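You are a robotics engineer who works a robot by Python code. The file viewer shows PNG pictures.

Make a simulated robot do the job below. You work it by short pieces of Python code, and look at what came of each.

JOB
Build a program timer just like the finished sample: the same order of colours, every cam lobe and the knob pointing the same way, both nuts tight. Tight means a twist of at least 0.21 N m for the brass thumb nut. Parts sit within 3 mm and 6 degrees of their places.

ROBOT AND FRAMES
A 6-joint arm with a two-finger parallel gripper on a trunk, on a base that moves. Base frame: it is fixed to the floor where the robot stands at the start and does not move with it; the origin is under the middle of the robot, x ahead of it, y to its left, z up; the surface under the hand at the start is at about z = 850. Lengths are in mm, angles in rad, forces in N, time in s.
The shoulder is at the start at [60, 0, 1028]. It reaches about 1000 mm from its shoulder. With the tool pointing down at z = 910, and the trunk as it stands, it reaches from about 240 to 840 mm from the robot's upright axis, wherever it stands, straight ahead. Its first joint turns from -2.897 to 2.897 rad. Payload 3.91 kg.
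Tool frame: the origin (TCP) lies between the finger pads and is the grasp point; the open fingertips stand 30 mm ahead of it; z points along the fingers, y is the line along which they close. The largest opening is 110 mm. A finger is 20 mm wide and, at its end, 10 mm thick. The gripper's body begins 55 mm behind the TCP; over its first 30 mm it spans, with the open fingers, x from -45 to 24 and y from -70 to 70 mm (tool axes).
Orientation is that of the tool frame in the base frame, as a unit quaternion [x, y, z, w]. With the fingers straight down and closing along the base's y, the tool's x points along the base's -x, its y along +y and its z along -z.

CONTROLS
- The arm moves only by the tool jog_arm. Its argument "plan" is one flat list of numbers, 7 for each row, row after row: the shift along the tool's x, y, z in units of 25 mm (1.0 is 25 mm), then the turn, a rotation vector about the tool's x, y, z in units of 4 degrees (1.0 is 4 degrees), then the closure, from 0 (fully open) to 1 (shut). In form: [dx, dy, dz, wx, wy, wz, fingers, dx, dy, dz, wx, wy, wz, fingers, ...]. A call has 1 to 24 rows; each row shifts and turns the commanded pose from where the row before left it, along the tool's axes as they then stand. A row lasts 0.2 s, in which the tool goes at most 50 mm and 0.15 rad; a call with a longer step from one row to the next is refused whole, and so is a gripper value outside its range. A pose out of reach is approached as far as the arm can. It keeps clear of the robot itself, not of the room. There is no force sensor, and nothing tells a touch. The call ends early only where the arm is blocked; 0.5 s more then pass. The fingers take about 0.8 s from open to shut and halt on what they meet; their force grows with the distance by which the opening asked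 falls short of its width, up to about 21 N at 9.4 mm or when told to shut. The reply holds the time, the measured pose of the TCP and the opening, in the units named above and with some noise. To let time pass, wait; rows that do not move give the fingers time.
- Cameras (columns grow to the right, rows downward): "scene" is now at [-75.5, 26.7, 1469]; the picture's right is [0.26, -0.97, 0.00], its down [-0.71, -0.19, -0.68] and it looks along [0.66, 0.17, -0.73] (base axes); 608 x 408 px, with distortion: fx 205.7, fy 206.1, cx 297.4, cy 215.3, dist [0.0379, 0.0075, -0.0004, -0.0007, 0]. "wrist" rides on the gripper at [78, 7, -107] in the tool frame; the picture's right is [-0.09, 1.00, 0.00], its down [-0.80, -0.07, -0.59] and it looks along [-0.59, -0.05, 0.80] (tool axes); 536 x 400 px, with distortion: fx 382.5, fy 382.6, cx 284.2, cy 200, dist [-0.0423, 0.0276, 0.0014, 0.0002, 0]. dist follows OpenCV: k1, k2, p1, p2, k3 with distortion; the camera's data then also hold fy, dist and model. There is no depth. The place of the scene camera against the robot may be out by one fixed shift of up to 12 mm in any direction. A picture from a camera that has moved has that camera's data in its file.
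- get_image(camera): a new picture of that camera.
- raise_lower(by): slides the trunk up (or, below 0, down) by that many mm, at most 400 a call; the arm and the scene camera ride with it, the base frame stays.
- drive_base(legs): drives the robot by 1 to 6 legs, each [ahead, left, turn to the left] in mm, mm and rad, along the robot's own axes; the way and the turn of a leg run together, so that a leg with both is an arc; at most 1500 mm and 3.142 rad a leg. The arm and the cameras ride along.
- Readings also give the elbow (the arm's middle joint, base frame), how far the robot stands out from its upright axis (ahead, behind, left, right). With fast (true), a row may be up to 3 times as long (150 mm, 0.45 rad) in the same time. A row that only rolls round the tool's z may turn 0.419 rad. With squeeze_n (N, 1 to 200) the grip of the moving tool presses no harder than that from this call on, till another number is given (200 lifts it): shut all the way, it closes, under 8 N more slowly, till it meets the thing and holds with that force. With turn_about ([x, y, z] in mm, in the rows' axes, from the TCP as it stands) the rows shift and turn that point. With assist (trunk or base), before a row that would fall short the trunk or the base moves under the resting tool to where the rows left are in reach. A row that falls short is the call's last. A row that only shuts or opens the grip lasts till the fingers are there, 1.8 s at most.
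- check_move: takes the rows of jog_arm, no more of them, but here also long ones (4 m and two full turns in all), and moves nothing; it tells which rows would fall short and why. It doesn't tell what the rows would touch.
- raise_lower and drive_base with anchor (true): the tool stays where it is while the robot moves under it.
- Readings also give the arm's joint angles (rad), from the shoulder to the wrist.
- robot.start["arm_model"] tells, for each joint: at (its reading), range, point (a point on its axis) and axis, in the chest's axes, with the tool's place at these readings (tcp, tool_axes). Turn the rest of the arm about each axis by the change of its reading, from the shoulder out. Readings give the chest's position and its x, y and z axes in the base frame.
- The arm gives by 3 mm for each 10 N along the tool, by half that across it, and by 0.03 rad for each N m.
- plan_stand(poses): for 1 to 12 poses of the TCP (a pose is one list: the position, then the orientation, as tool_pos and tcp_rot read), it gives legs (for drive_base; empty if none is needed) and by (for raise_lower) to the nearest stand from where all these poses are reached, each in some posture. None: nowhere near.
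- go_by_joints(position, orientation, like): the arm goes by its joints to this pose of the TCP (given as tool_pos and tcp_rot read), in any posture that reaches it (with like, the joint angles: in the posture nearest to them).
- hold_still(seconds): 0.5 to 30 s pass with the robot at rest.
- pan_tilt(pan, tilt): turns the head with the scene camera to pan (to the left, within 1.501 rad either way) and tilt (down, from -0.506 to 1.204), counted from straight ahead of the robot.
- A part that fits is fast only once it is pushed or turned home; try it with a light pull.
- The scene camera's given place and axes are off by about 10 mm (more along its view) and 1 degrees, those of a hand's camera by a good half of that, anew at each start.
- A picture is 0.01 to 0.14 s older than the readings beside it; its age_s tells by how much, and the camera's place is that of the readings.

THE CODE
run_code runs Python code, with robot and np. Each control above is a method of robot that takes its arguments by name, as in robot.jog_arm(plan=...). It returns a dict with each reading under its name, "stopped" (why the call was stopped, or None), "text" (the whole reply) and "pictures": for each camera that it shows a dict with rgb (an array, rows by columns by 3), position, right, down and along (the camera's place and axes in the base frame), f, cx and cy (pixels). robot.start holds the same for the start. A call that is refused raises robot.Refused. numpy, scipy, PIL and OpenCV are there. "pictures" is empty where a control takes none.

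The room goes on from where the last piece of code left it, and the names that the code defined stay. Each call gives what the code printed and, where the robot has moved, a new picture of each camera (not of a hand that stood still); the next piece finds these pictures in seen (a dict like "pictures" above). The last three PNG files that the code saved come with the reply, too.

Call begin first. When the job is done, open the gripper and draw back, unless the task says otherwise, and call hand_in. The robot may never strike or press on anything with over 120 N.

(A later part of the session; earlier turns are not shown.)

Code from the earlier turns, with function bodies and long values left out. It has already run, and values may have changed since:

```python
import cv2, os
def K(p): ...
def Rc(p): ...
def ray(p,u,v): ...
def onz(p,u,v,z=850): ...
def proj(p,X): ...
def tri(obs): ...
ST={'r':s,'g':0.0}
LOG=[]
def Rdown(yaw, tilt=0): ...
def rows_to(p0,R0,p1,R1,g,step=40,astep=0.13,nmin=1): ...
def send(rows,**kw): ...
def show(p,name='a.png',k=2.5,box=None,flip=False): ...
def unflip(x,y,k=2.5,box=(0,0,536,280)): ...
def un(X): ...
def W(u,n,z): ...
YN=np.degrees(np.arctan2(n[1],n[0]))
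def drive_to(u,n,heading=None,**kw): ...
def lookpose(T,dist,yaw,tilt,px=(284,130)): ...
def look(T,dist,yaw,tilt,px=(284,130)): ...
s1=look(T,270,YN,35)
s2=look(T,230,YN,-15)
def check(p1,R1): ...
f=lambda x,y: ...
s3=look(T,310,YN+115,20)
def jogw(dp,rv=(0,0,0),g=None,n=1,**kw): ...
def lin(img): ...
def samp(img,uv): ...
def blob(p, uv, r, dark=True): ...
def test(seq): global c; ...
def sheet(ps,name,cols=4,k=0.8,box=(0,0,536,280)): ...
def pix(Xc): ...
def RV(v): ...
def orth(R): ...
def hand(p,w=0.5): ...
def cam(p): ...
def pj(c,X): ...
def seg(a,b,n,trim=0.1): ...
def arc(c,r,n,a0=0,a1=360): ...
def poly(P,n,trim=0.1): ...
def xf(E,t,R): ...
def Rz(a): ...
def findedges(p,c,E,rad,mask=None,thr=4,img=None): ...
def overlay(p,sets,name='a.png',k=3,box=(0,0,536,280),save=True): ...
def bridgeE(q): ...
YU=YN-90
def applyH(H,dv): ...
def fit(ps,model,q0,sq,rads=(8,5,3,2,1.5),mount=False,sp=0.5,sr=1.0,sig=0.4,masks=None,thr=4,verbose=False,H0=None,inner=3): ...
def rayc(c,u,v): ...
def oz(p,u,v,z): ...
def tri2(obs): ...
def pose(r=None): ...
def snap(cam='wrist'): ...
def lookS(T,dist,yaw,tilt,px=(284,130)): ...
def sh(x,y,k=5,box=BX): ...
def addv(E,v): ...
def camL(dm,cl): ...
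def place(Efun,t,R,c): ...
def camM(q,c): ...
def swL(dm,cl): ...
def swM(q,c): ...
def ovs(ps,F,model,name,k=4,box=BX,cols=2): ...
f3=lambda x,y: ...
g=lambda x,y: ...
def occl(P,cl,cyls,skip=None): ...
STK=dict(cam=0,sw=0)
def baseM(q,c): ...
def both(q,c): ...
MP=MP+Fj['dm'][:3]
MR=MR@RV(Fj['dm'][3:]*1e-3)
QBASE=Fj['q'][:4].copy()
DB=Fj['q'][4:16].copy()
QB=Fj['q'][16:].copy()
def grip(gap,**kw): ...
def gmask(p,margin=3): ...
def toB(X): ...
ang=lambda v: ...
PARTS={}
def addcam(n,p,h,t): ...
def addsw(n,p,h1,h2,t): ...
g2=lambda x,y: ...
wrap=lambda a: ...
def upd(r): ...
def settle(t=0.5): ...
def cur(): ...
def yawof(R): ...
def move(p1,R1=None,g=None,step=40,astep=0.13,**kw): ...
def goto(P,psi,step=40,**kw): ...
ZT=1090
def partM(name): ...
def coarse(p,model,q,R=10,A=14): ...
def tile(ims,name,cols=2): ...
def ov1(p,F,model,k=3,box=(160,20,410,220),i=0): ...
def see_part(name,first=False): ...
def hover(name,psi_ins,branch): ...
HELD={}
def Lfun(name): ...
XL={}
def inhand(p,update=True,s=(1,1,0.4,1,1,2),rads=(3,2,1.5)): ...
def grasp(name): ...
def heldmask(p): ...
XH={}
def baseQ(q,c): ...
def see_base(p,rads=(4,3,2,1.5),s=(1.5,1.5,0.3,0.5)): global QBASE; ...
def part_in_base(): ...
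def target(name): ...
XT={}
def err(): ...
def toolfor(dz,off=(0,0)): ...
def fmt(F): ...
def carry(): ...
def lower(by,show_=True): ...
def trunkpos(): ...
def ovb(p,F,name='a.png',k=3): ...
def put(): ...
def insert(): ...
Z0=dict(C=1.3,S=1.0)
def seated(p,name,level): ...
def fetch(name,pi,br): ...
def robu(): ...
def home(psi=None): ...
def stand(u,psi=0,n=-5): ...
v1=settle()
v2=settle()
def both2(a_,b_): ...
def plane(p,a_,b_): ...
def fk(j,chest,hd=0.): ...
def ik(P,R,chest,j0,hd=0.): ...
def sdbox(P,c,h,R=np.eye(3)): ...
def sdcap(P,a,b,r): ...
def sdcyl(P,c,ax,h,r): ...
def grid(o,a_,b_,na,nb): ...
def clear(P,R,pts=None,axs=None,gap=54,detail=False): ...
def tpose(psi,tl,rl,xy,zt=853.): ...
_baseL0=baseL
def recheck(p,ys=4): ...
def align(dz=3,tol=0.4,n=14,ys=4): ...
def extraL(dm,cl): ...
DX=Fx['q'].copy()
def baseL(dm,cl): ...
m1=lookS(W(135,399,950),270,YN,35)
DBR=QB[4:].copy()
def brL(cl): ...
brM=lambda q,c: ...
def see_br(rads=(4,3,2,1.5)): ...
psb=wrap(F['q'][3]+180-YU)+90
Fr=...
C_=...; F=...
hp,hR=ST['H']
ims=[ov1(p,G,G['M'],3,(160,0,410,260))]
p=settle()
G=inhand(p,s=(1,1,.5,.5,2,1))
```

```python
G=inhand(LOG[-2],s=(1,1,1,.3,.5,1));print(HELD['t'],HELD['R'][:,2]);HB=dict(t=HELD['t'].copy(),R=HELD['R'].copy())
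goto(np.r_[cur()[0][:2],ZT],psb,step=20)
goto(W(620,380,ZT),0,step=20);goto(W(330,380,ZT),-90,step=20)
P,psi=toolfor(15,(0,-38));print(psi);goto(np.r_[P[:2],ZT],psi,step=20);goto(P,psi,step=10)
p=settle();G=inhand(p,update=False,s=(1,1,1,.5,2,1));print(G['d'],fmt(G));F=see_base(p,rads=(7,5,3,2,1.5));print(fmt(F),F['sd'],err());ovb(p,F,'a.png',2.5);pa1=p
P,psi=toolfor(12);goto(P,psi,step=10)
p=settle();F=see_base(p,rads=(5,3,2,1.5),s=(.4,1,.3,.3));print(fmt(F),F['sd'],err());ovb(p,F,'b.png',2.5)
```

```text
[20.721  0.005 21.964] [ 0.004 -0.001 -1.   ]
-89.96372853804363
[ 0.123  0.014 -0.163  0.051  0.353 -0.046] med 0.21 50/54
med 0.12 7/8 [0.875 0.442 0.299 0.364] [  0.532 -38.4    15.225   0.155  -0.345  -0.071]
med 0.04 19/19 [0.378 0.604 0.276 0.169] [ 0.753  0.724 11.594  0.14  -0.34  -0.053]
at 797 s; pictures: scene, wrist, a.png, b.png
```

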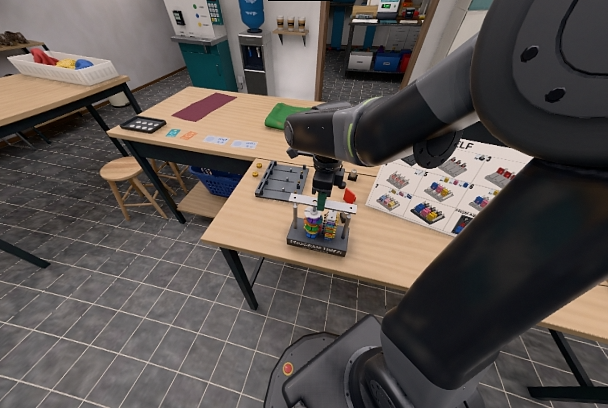

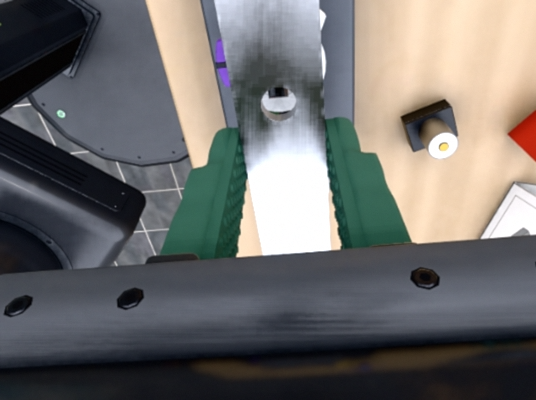

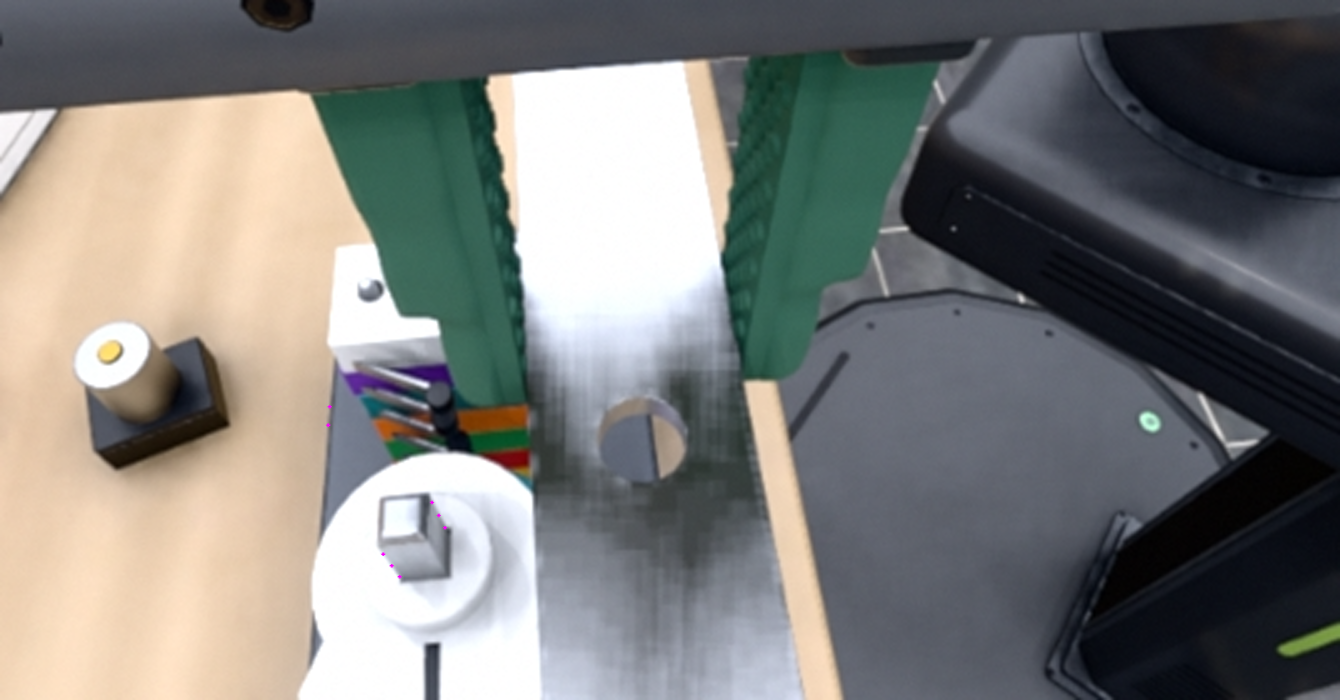

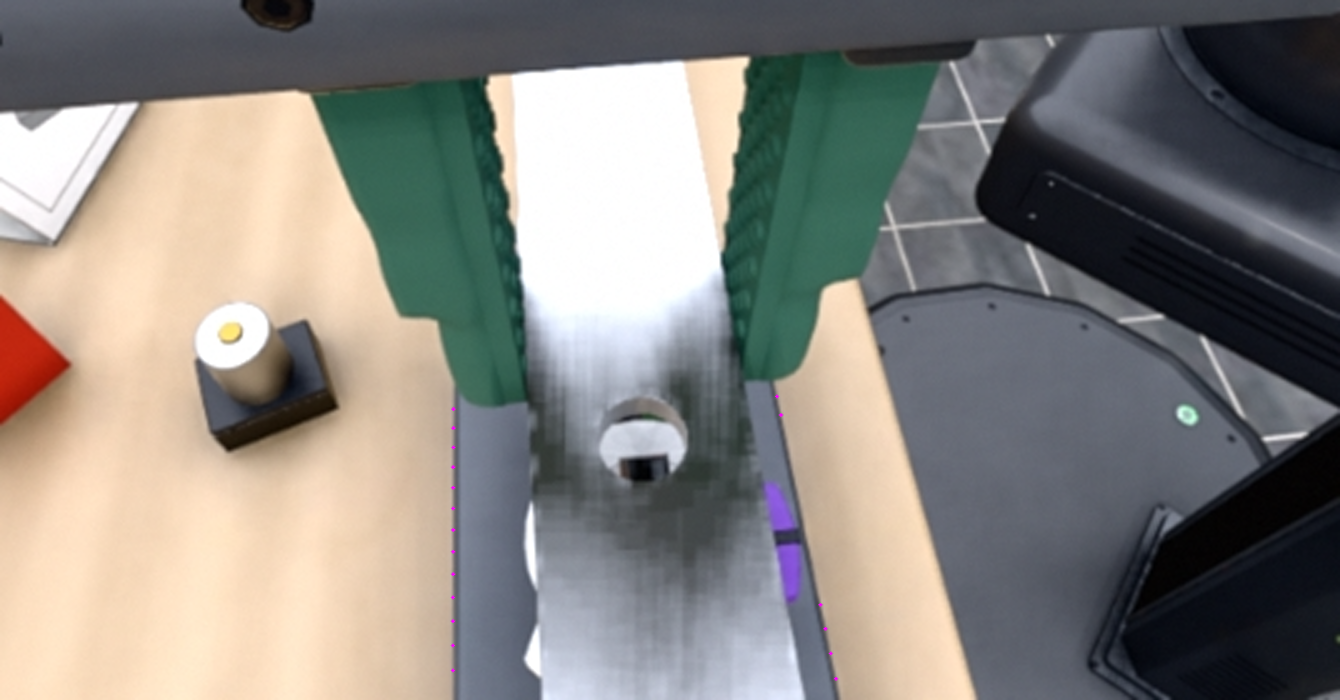

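```python
def brmask(p):
    m=heldmask(p).astype(np.uint8);ms=[]
    for z in(0,-6):
        a_=np.zeros((1600,2144),np.uint8);uv=pj((MP,MR),arc([0,0,z],DBR[5],40)[:,:3]@HELD['R'].T+HELD['t']);cv2.fillConvexPoly(a_,np.round(uv*4+1.5).astype(np.int32),1);ms.append(a_)
    o=cv2.erode(ms[0]&ms[1],cv2.getStructuringElement(cv2.MORPH_ELLIPSE,(17,17)))[2::4,2::4];m[o>0]=0;return m>0
def base2L(cl):
    h=3.87
    sq_=addv(poly([[h,h,124],[-h,h,124],[-h,-h,124],[h,-h,124]],[10],0.12),1);sq_[10:20,6]=0
    E=np.vstack([seg([-70,y,0],[115,y,0],70,0) for y in(DB[2],-DB[2])])
    return np.vstack([sq_,addv(E,~occl(E[:,:3],cl,[(0,-8,23,0,100),(0,8,17,0,100),(56,10,19,0,106),(56,-10,19,0,106)]))])
base2=lambda q,c:place(base2L,q[:3],Rz(q[3]),c)
QREF=np.r_[W(111.9,399.25,891.6),YU+0.27]
def see2(p,rads=(3,2,1.5)):
    global QBASE
    F=fit([p],base2,QREF,[.4,.4,.2,.08],rads=rads,sp=0.45,sr=0.9,masks=[brmask(p)]);QBASE=F['q'].copy();ST['H']=F['H'][0];return F
def errs():
    t,R=part_in_base();return np.array([t+R@[x,0,0]-[x,0,125] for x in(-60,0,104)])
F=see2(p,(4,3,2,1.5));print(fmt(F),err())
P,psi=toolfor(3);goto(P,psi,step=8)
for it in range(16):
    p=settle();F=see2(p);e=err();E3=errs();print(it,fmt(F),F['obs'][0][2][:40].sum(),e.round(2),E3[:,1].round(2),E3[:,2].round(2))
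    if abs(e[0])<0.3 and np.abs(E3[:,1]).max()<0.35 and abs(e[2]-3)<1.2: break
    jogw(Rz(QBASE[3])@(-np.array([e[0],E3[[0,2],1].mean(),e[2]-3])*[.7,.7,.5]),(0,0,-0.7*e[3]*(abs(e[3])>0.08)))
G=inhand(p,update=False,s=(1,1,1,.5,2,1));print(G['d'],fmt(G))
tile([ov1(p,F,base2,6,(190,0,380,150))],'a.png',1)
```

```text
med 0.04 62/62 [-0.598  0.768 11.529  0.112 -0.337 -0.043]
0 med 0.04 69/69 22 [-0.09  0.53  3.32 -0.31  0.17  0.13] [ 0.86  0.53 -0.03] [3.5  3.32 3.01]
1 med 0.06 69/69 21 [0.11 0.17 3.75 0.18 0.17 0.15] [-0.02  0.17  0.5 ] [3.93 3.75 3.43]
2 med 0.07 69/69 21 [0.12 0.17 3.73 0.18 0.17 0.15] [-0.01  0.17  0.49] [3.92 3.73 3.42]
3 med 0.07 69/69 21 [ 0.42  0.11  2.7  -0.35  0.08  0.17] [ 0.47  0.11 -0.52] [2.78 2.7  2.55]
4 med 0.07 70/70 22 [-0.22 -0.48  2.95  0.19  0.    0.21] [-0.68 -0.48 -0.14] [2.95 2.95 2.94]
5 med 0.08 71/71 24 [-0.16  0.25  2.16  0.17 -0.04  0.19] [0.07 0.25 0.56] [2.12 2.16 2.23]
6 med 0.05 69/69 23 [ 0.06  0.25  2.53 -0.31  0.03  0.25] [ 0.57  0.25 -0.31] [2.56 2.53 2.48]
7 med 0.05 64/64 15 [ 0.77 -0.11  3.16 -0.05 -0.13 -0.01] [-0.05 -0.11 -0.19] [3.03 3.16 3.4 ]
8 med 0.08 70/70 24 [-0.96  0.37  3.1  -0.03 -0.08  0.  ] [0.4  0.37 0.32] [3.01 3.1  3.24]
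9 med 0.06 72/72 24 [-0.6   0.15  3.33 -0.02 -0.08  0.01] [0.17 0.15 0.12] [3.24 3.33 3.47]
10 med 0.07 70/70 22 [-0.09 -0.26  2.87  0.03 -0.07  0.02] [-0.28 -0.26 -0.21] [2.79 2.87 3.  ]
[-0.079  0.052  0.169  0.044  0.583 -0.116] med 0.18 44/54
at 808 s; pictures: scene, wrist, a.png
```

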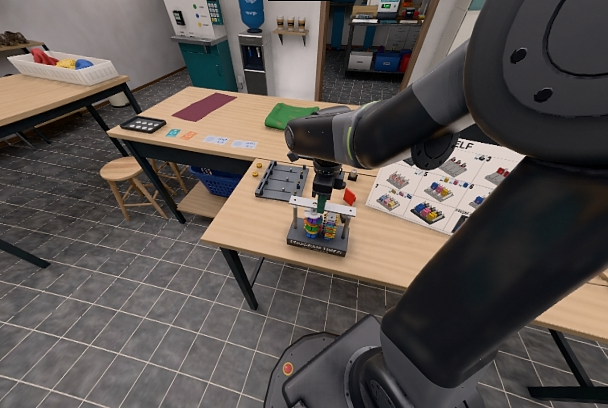

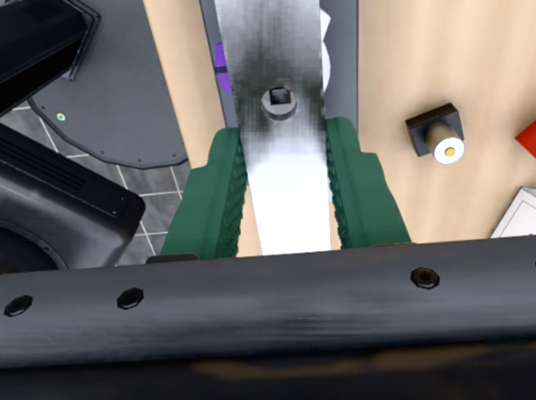

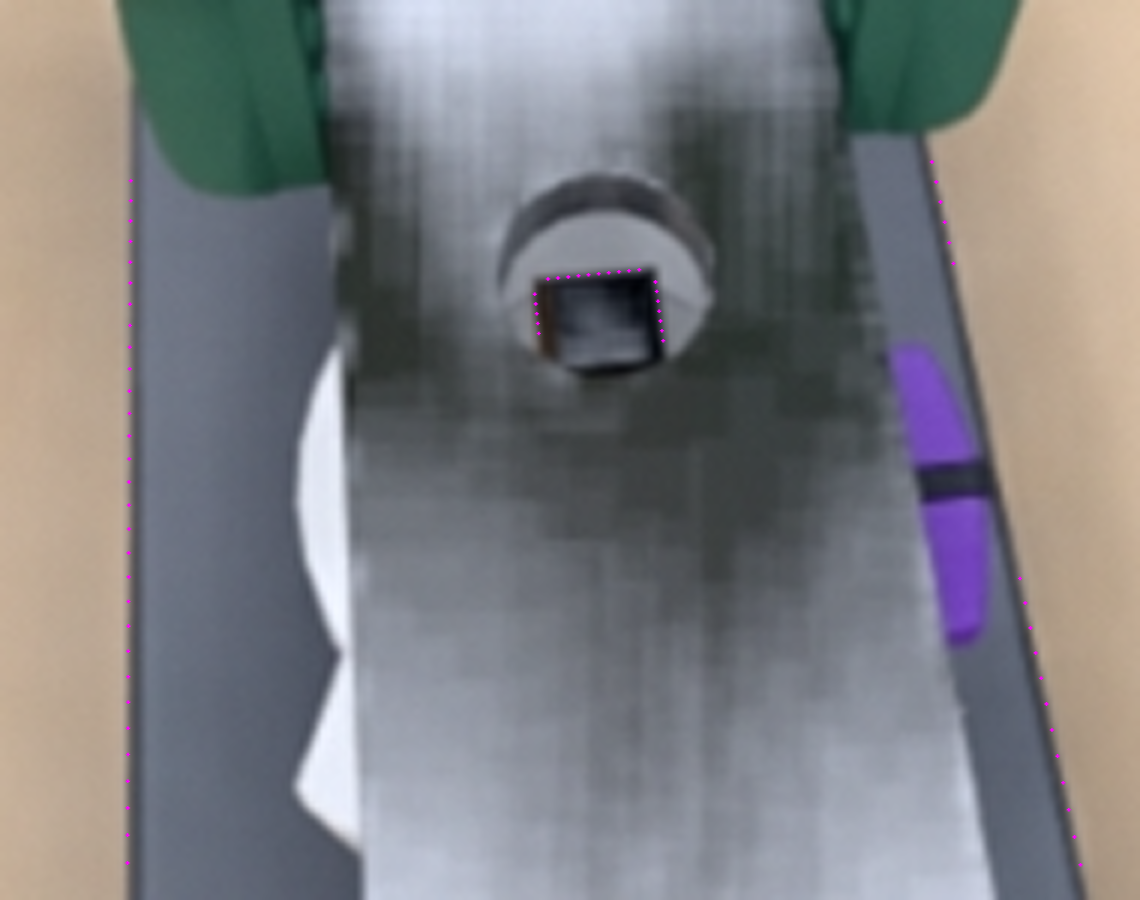

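```python
def lowerB(by):
    r=upd(robot.raise_lower(by=float(by)));p=settle();F=see2(p);G=inhand(p,update=False,s=(1,1,1,.5,3,1));e=err()
    print('trunk',by,r['stopped'],fmt(F),'err',e.round(2),'slip',G['d'].round(2),fmt(G),'hand z',hand(p)[0][2].round(2));return p,e,G
print(hand(LOG[-1])[0][2])
ps=[]
for by in(-5.5,-3):
    p,e,G=lowerB(by);ps.append(p)
    if abs(G['d'][4])>2: break
sheet(ps,'a.png',2,4,(190,0,380,200))
```

```text
1047.4292738054812
trunk -5.5 None med 0.04 71/71 err [ 0.96  0.21 -2.67 -0.03 -0.08  0.  ] slip [-0.05  0.09  0.12 -0.03  0.61 -0.16] med 0.16 48/54 hand z 1041.79
trunk -3 None med 0.11 65/72 err [ 0.99 -0.07 -5.08 -0.03 -0.12  0.01] slip [ 0.05  0.09 -0.03 -0.03  0.12 -0.13] med 0.16 51/54 hand z 1040.09
at 811 s; pictures: scene, wrist, a.png
```

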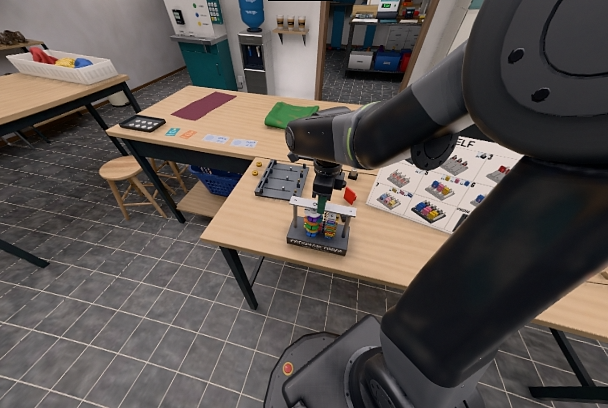

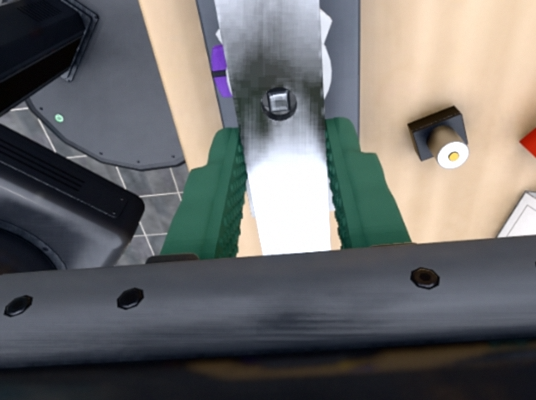

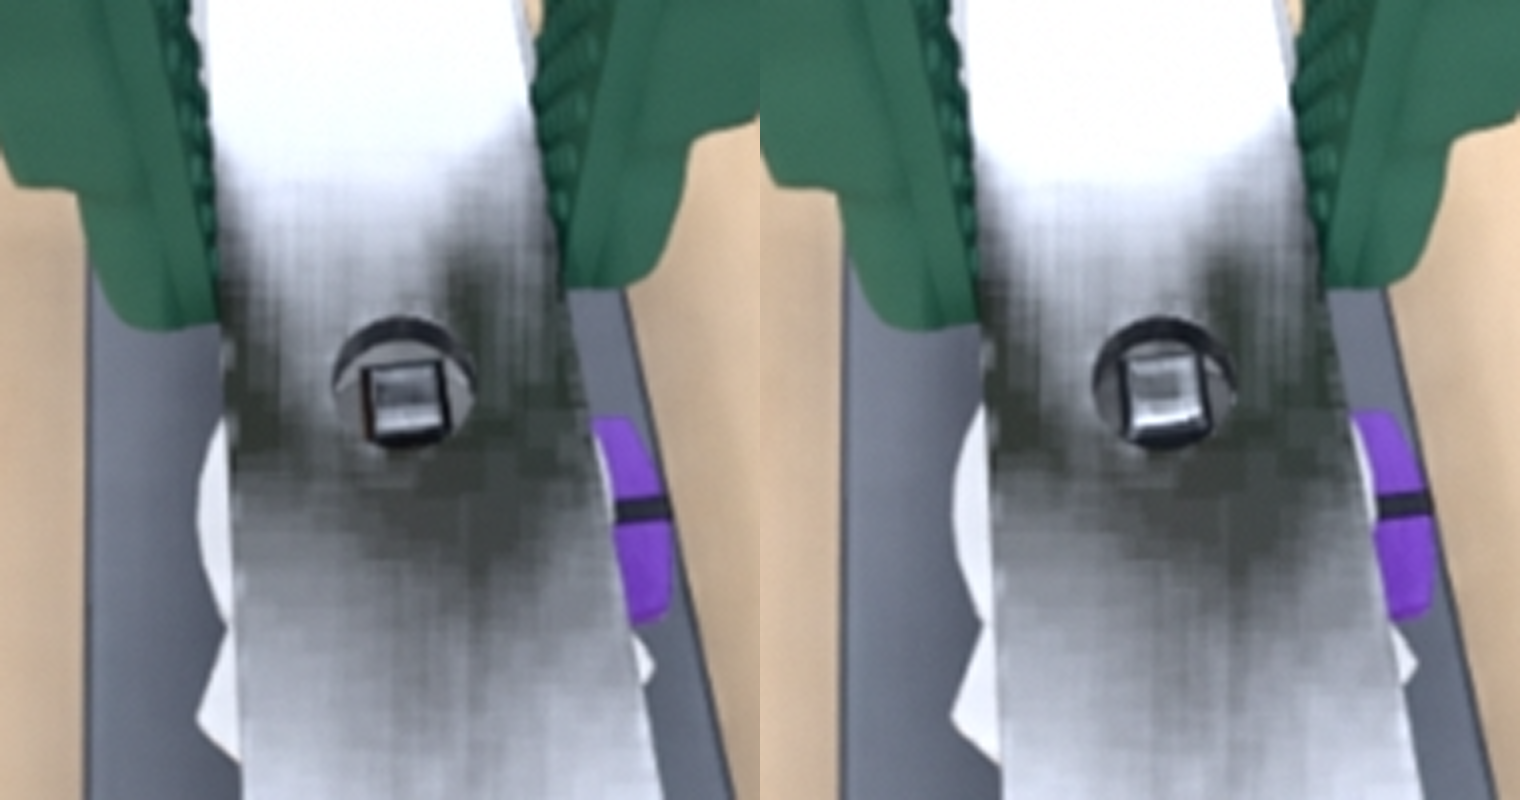

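```python
p,e,G=lowerB(-6);assert abs(G['d'][4])<2 and e[2]<-9.5
p,e,G=lowerB(-(e[2]+17.6))
grip(44);pr=settle();HELD.clear();STK['bridge']=1
upd(robot.raise_lower(by=float(trunkpos()-96)));goto(np.r_[cur()[0][:2],ZT],-90)
ST['g']=0;goto(W(135,330,ZT),0)
m2=lookS(W(135,399,985),250,YN,25);m3=lookS(W(135,399,985),230,YN,-5)
sheet([m2,m3],'a.png',1,3,(60,0,510,270))
```

```text
trunk -6 None med 0.08 46/51 err [  0.59  -0.   -11.58  -0.02  -0.12  -0.02] slip [-0.2   0.07  0.03 -0.01  0.74 -0.14] med 0.17 46/52 hand z 1033.0
trunk -6.020574622014543 None med 0.06 43/43 err [ -0.36   0.05 -17.22  -0.12  -0.3   -0.02] slip [ 0.16  0.07  0.06  0.01  0.72 -0.22] med 0.18 47/52 hand z 1027.45
at 823 s; pictures: scene, wrist, a.png
```

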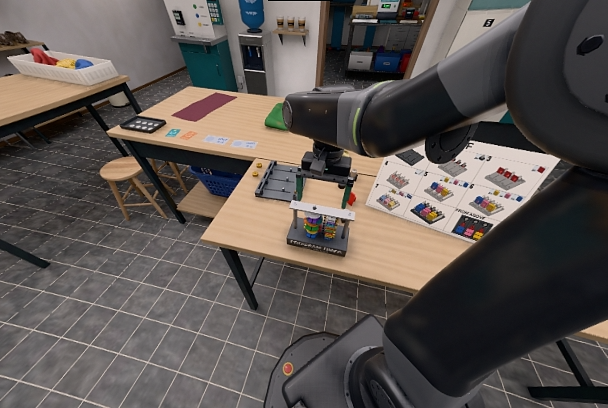

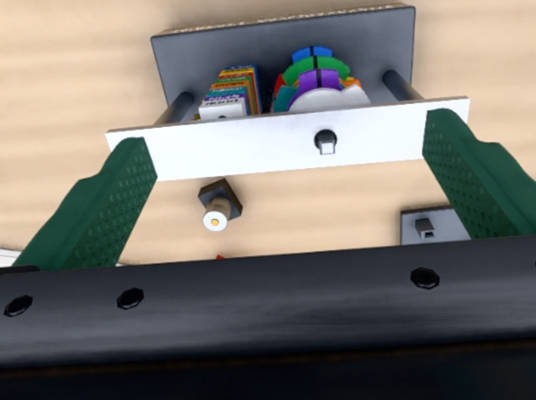

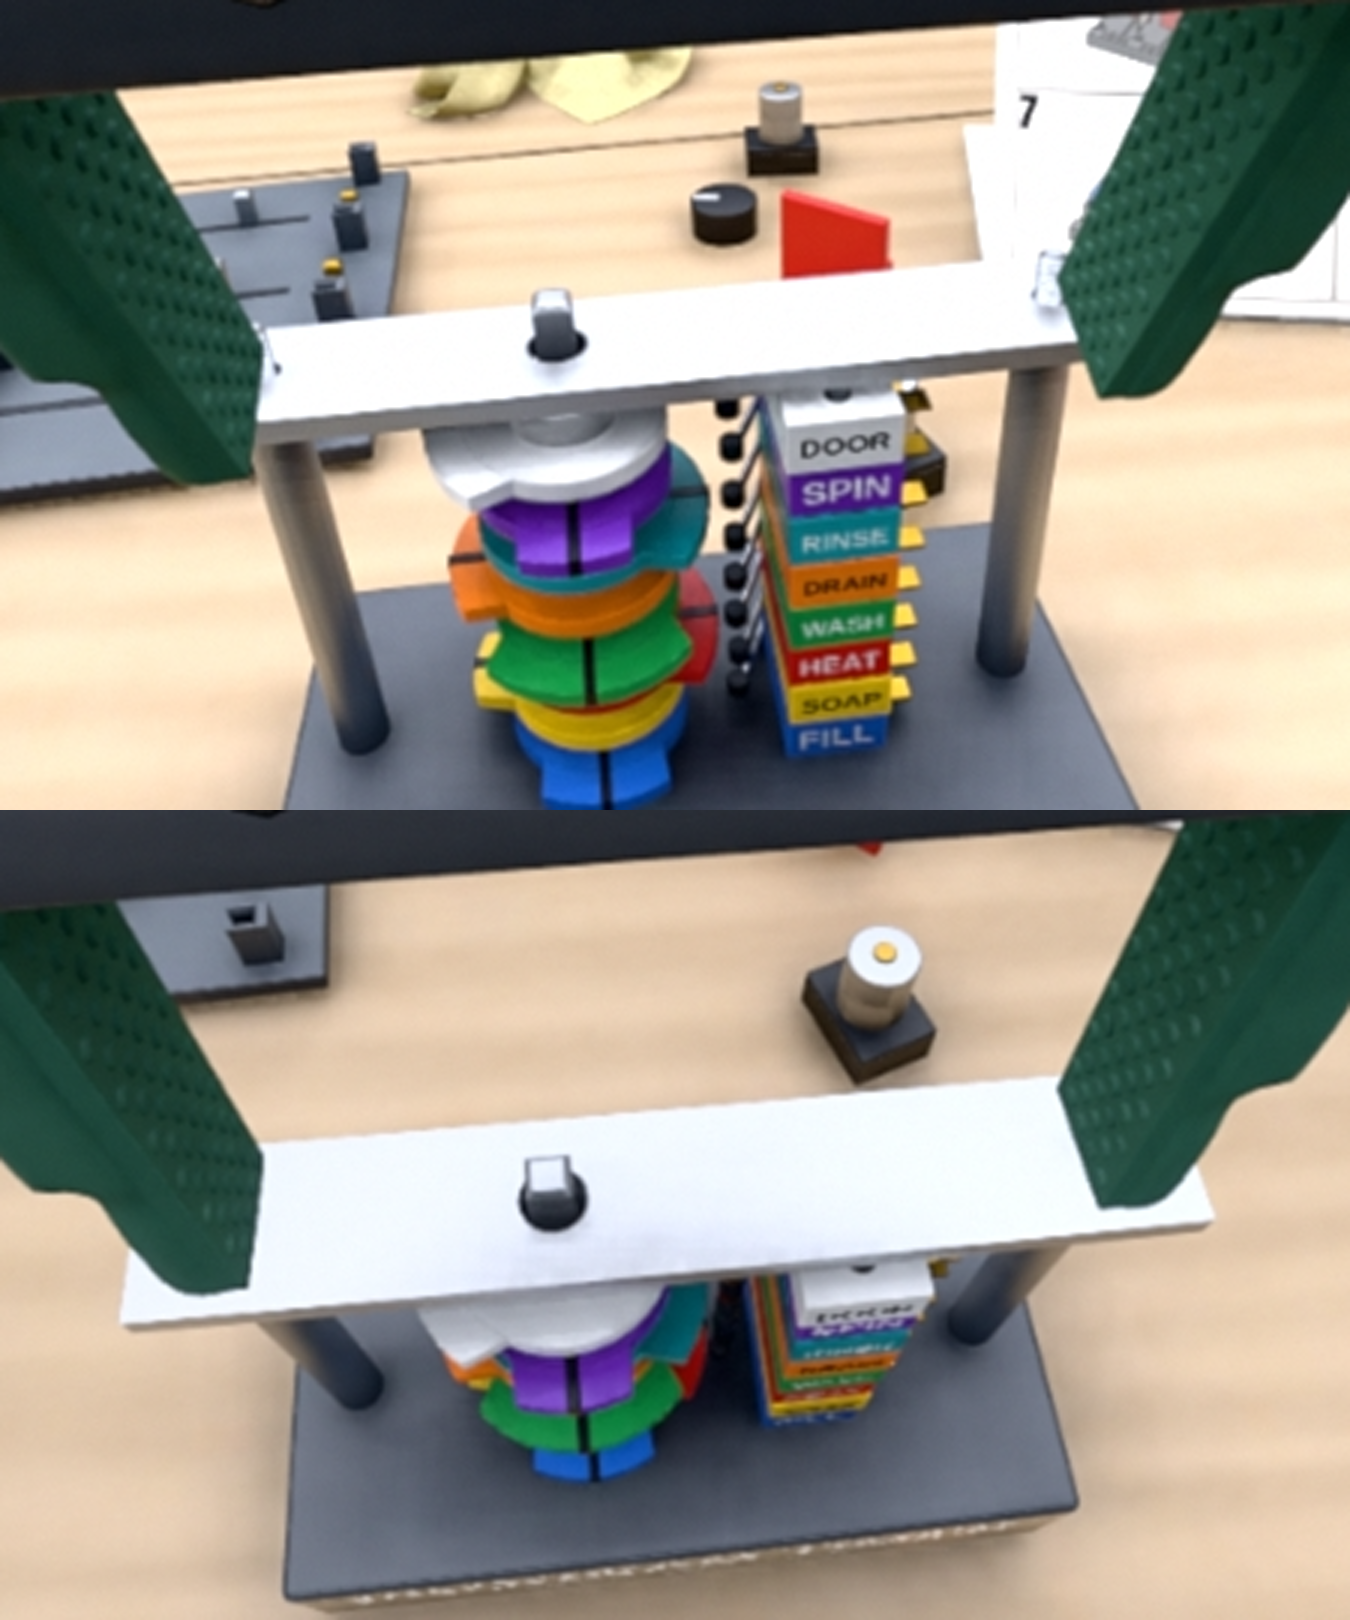

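```python
def hidbr(P,cl,m=1.2):
    v=cl-P;hid=np.zeros(len(P),bool)
    for z in(106.5,110,113.5):
        t=(z-P[:,2])/v[:,2];Q_=P+v*t[:,None];hid|=(t>0)&(Q_[:,0]>-75-m)&(Q_[:,0]<119+m)&(np.abs(Q_[:,1])<16+m)
    return hid
TOPS=[(0,0,6.6,113,126),(-60,0,4,113,126),(104,0,4,113,126)]
def asmL(b,cl):
    E=_baseL0(DB,cl);E[:,6]*=~hidbr(E[:,:3],cl)&((E[:,2]<104)|(E[:,2]>115))&~occl(E[:,:3],cl,TOPS[3:])
    x=extraL(DX,cl)
    Bq=addv(poly([[-75.1,-16.05,0],[119.1,-16.05,0],[119.1,16.05,0],[-75.1,16.05,0]],[44,10],0.04),1)
    Bq=np.c_[xf(Bq,np.array(b[:3]),Rz(b[3])@RV([0,np.radians(b[4]),0])),Bq[:,6]];Bq[:,6]*=~occl(Bq[:,:3],cl,TOPS)
    return np.vstack([E,Bq])
def asmM(q,c): return place(lambda cl:asmL(q[4:],cl),q[:3],Rz(q[3]),c)
Fa=fit([m2,m3],asmM,np.r_[QREF,0,0,113,0,0],[.5,.5,.2,.2,1,1,2,.5,1],rads=(4,3,2,1.5));print(Fa['q'],Fa['sd'],fmt(Fa));BRP=Fa['q'][4:].copy()
ovs([m2,m3],Fa,asmM,'a.png',k=2,box=(60,0,510,270))
STK_save=dict(STK)
for p_ in(s1,s2,s3): p_['gap']=110
Xk=W(978.5,612,891);Fsam=fit([s1,s2,s3,v1,v2],asmM,np.r_[W(980,616,891.6),YU+176.8,0,0,113,0,0],[3,3,.5,2,1,1,2,.5,1],rads=(14,10,7,5,3,2,1.5));print('sample',un(Fsam['q'][:3]),Fsam['q'][3]-YU,Fsam['q'][4:],fmt(Fsam))
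ovs([s1,s2,s3,v1,v2],Fsam,asmM,'b.png',k=1.8,box=(0,0,500,270))
```

```text
[365.208 195.291 891.568 -45.913   0.048   0.004 113.833  -0.231  -0.024] [0.3   0.302 0.179 0.071 0.196 0.166 0.226 0.101 0.13 ] med 0.14 309/318
sample [979.689 616.116 891.733] 176.36893811669458 [  0.384   0.179 114.064  -0.001   0.068] med 0.19 538/607
at 823 s; pictures: a.png, b.png
```

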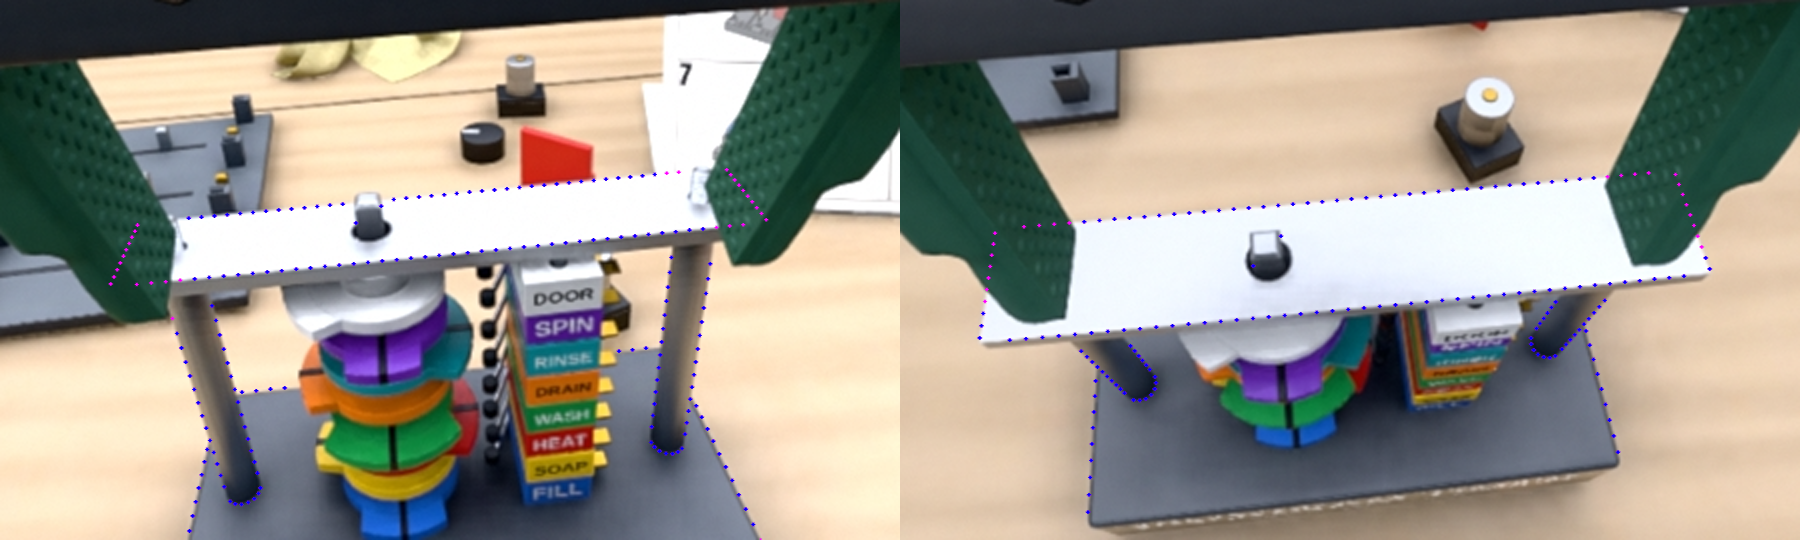

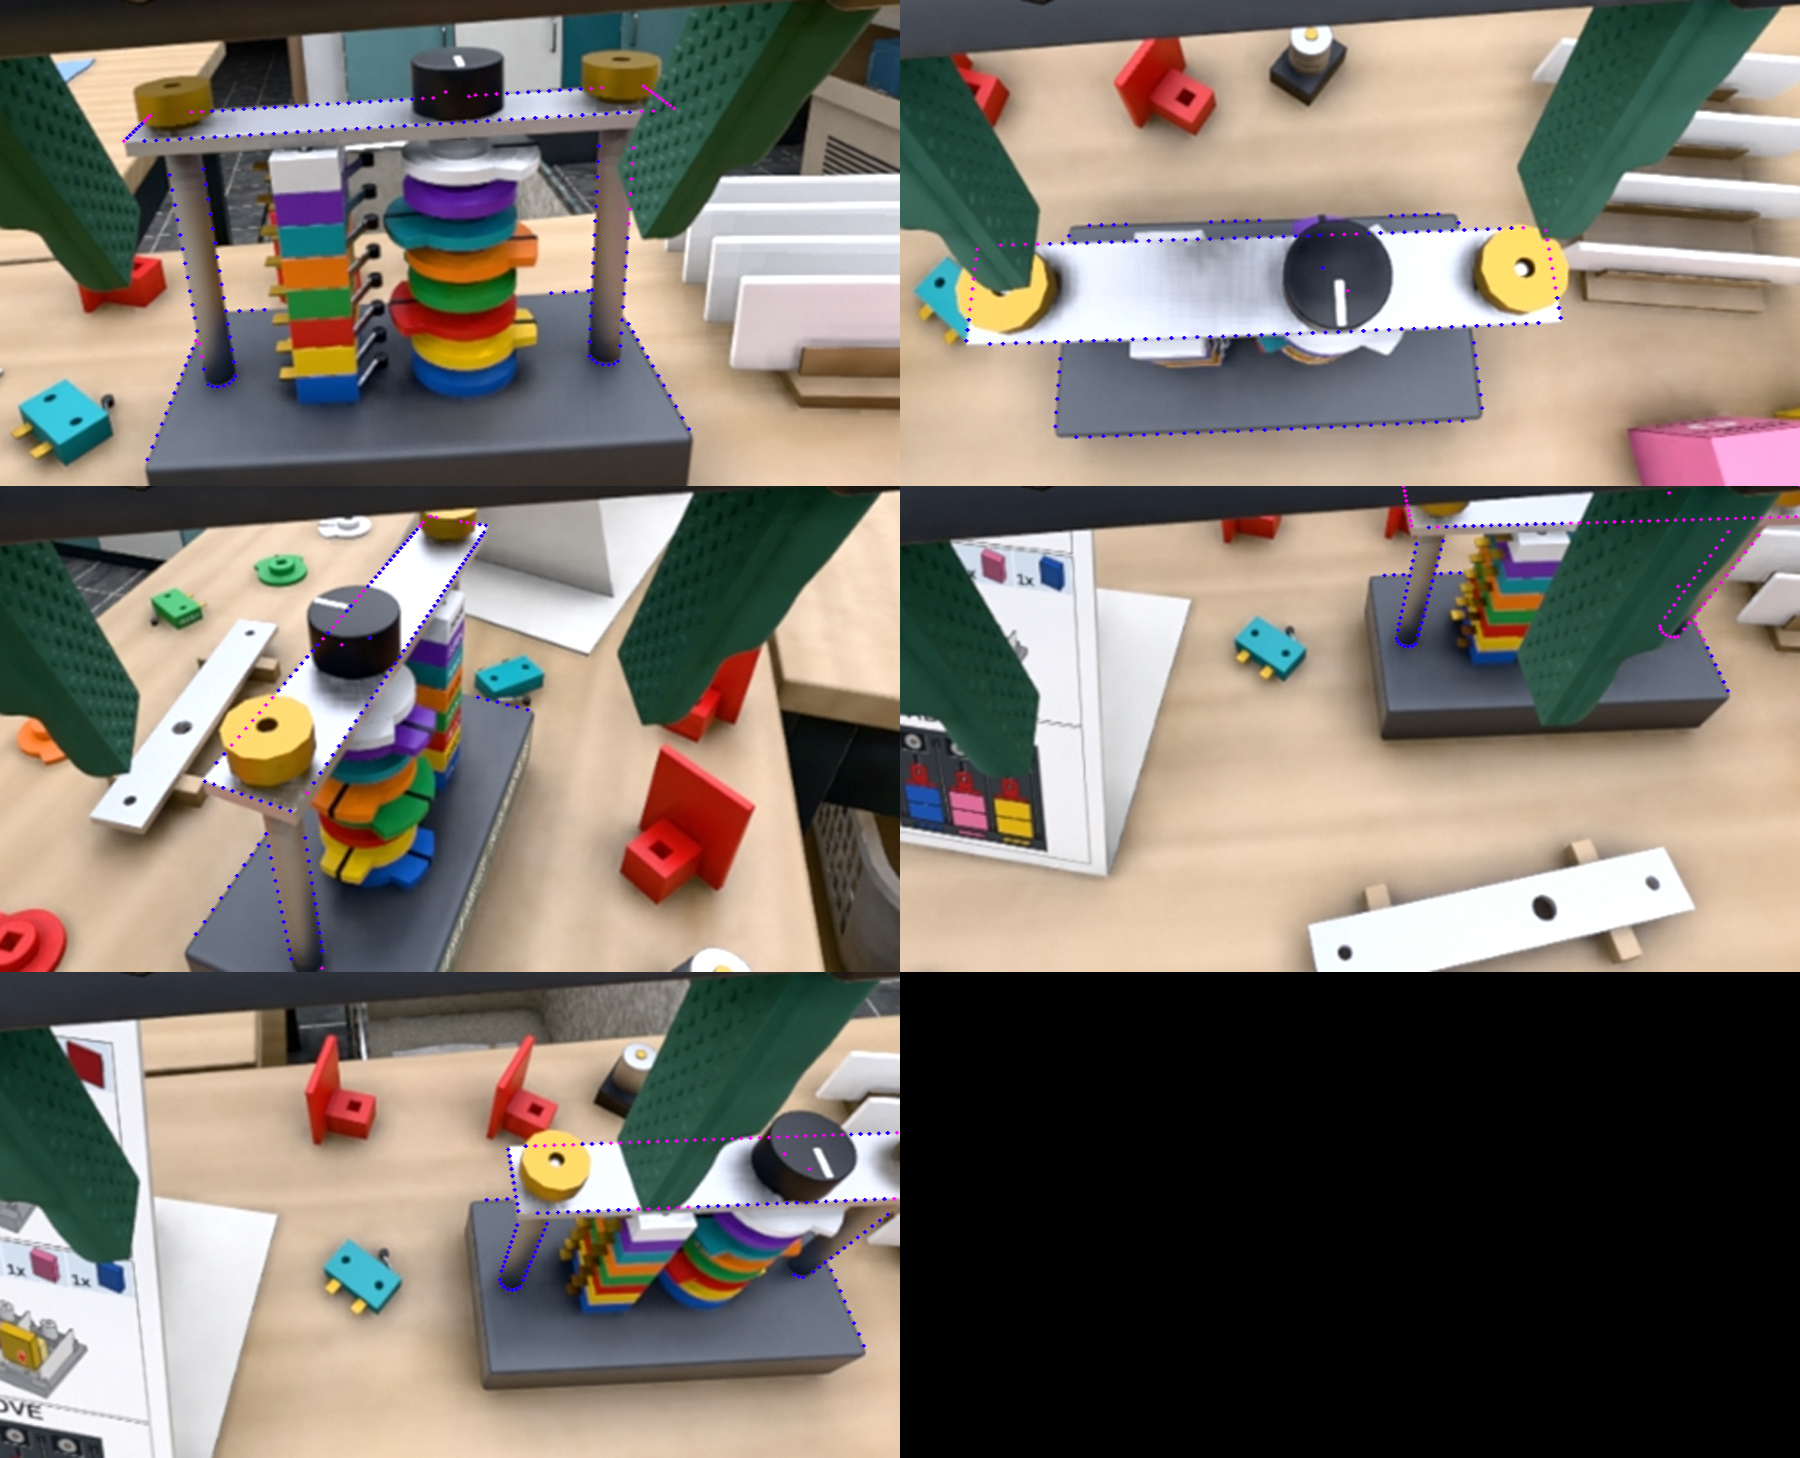

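```python
for p_,H in zip([s1,s2,s3,v1,v2],Fsam['H']): p_['H']=H
def toS(X): return Rz(Fsam['q'][3]).T@(X-Fsam['q'][:3])
fS=lambda x,y:unflip(x,y,3.5,(100,0,480,270))
for nme,L in dict(nutA=[(s1,*fS(1137,114)),(s2,*fS(1144,521)),(s3,*fS(449,464))],nutB=[(s1,*fS(265,166)),(v2,*unflip(862,286))],knobin=[(s1,*fS(818,108)),(s2,*fS(784,545)),(s3,*fS(606,234)),(v2,*unflip(1224,271))],knobout=[(s1,*fS(826,130)),(s2,*fS(790,633)),(s3,*fS(540,222)),(v2,*unflip(1244,309))]).items():
    X,e=tri2(L);print(nme,toS(X),e)
goto(W(135,330,1100),0)
upd(robot.pan_tilt(pan=1.5,tilt=1.05));q=snap('scene');show(q,'a.png',2.2)
pn=LOG[0];print(un(oz(pn,1210/2.5,223/2.5,865)),un(oz(pn,1250/2.5,317/2.5,865)))
```

```text
nutA [-59.719   0.324 129.318] [0.36 0.28 0.22]
nutB [104.098   0.46  129.226] [0.29 0.29]
knobin [  0.116   2.707 134.38 ] [0.35 0.08 0.35 0.37]
knobout [ -0.099  15.987 134.075] [0.29 0.24 0.13 0.5 ]
[-216.488  678.043  865.   ] [-224.276  747.219  865.   ]
at 825 s; pictures: scene, wrist, a.png
```

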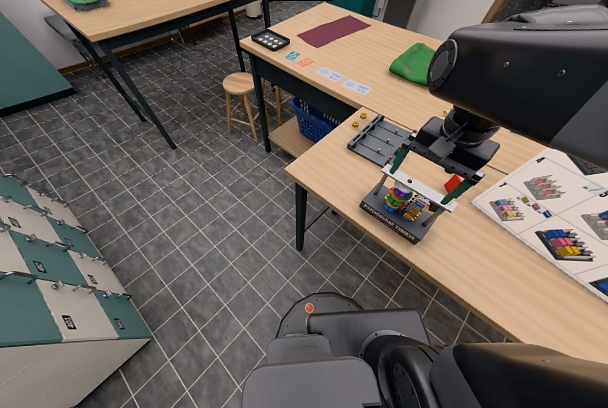

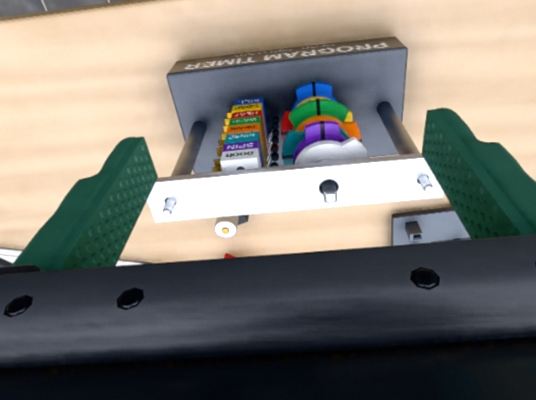

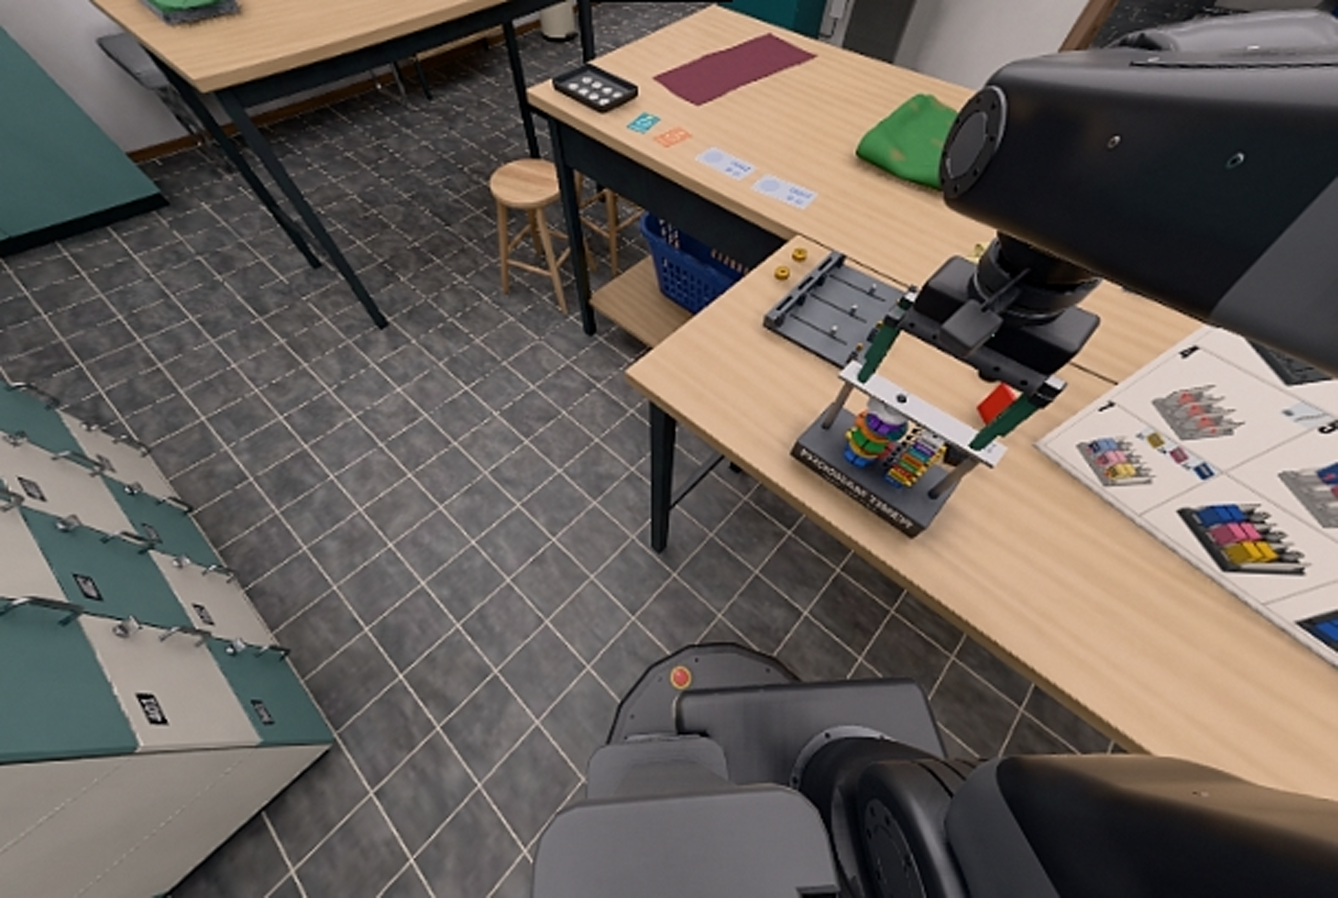

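```python
print('locker',un(onz(q,330/2.2,745/2.2,0)),'leg',un(onz(q,659/2.2,550/2.2,0)))
stand(-100,0,-10);upd(robot.pan_tilt(pan=0.7,tilt=0.8))
N1=W(-216.5,678,865);N2=W(-224.3,747,865)
goto(W(-216,600,1020),0)
VN=[lookS(N1,ds,YN+yw,tl,(284,125)) for yw,tl,ds in[(0,0,190),(0,35,190),(-70,10,185),(60,-10,195)]]
sheet(VN,'a.png',2,5,(195,45,375,205))
```

```text
locker [-488.535 -665.732    0.   ] leg [-214.94   330.952    0.   ]
None [-81.4, 64.3, 0.021] [183.1, 276.2, 1090.8]
at 845 s; pictures: scene, wrist, a.png
```

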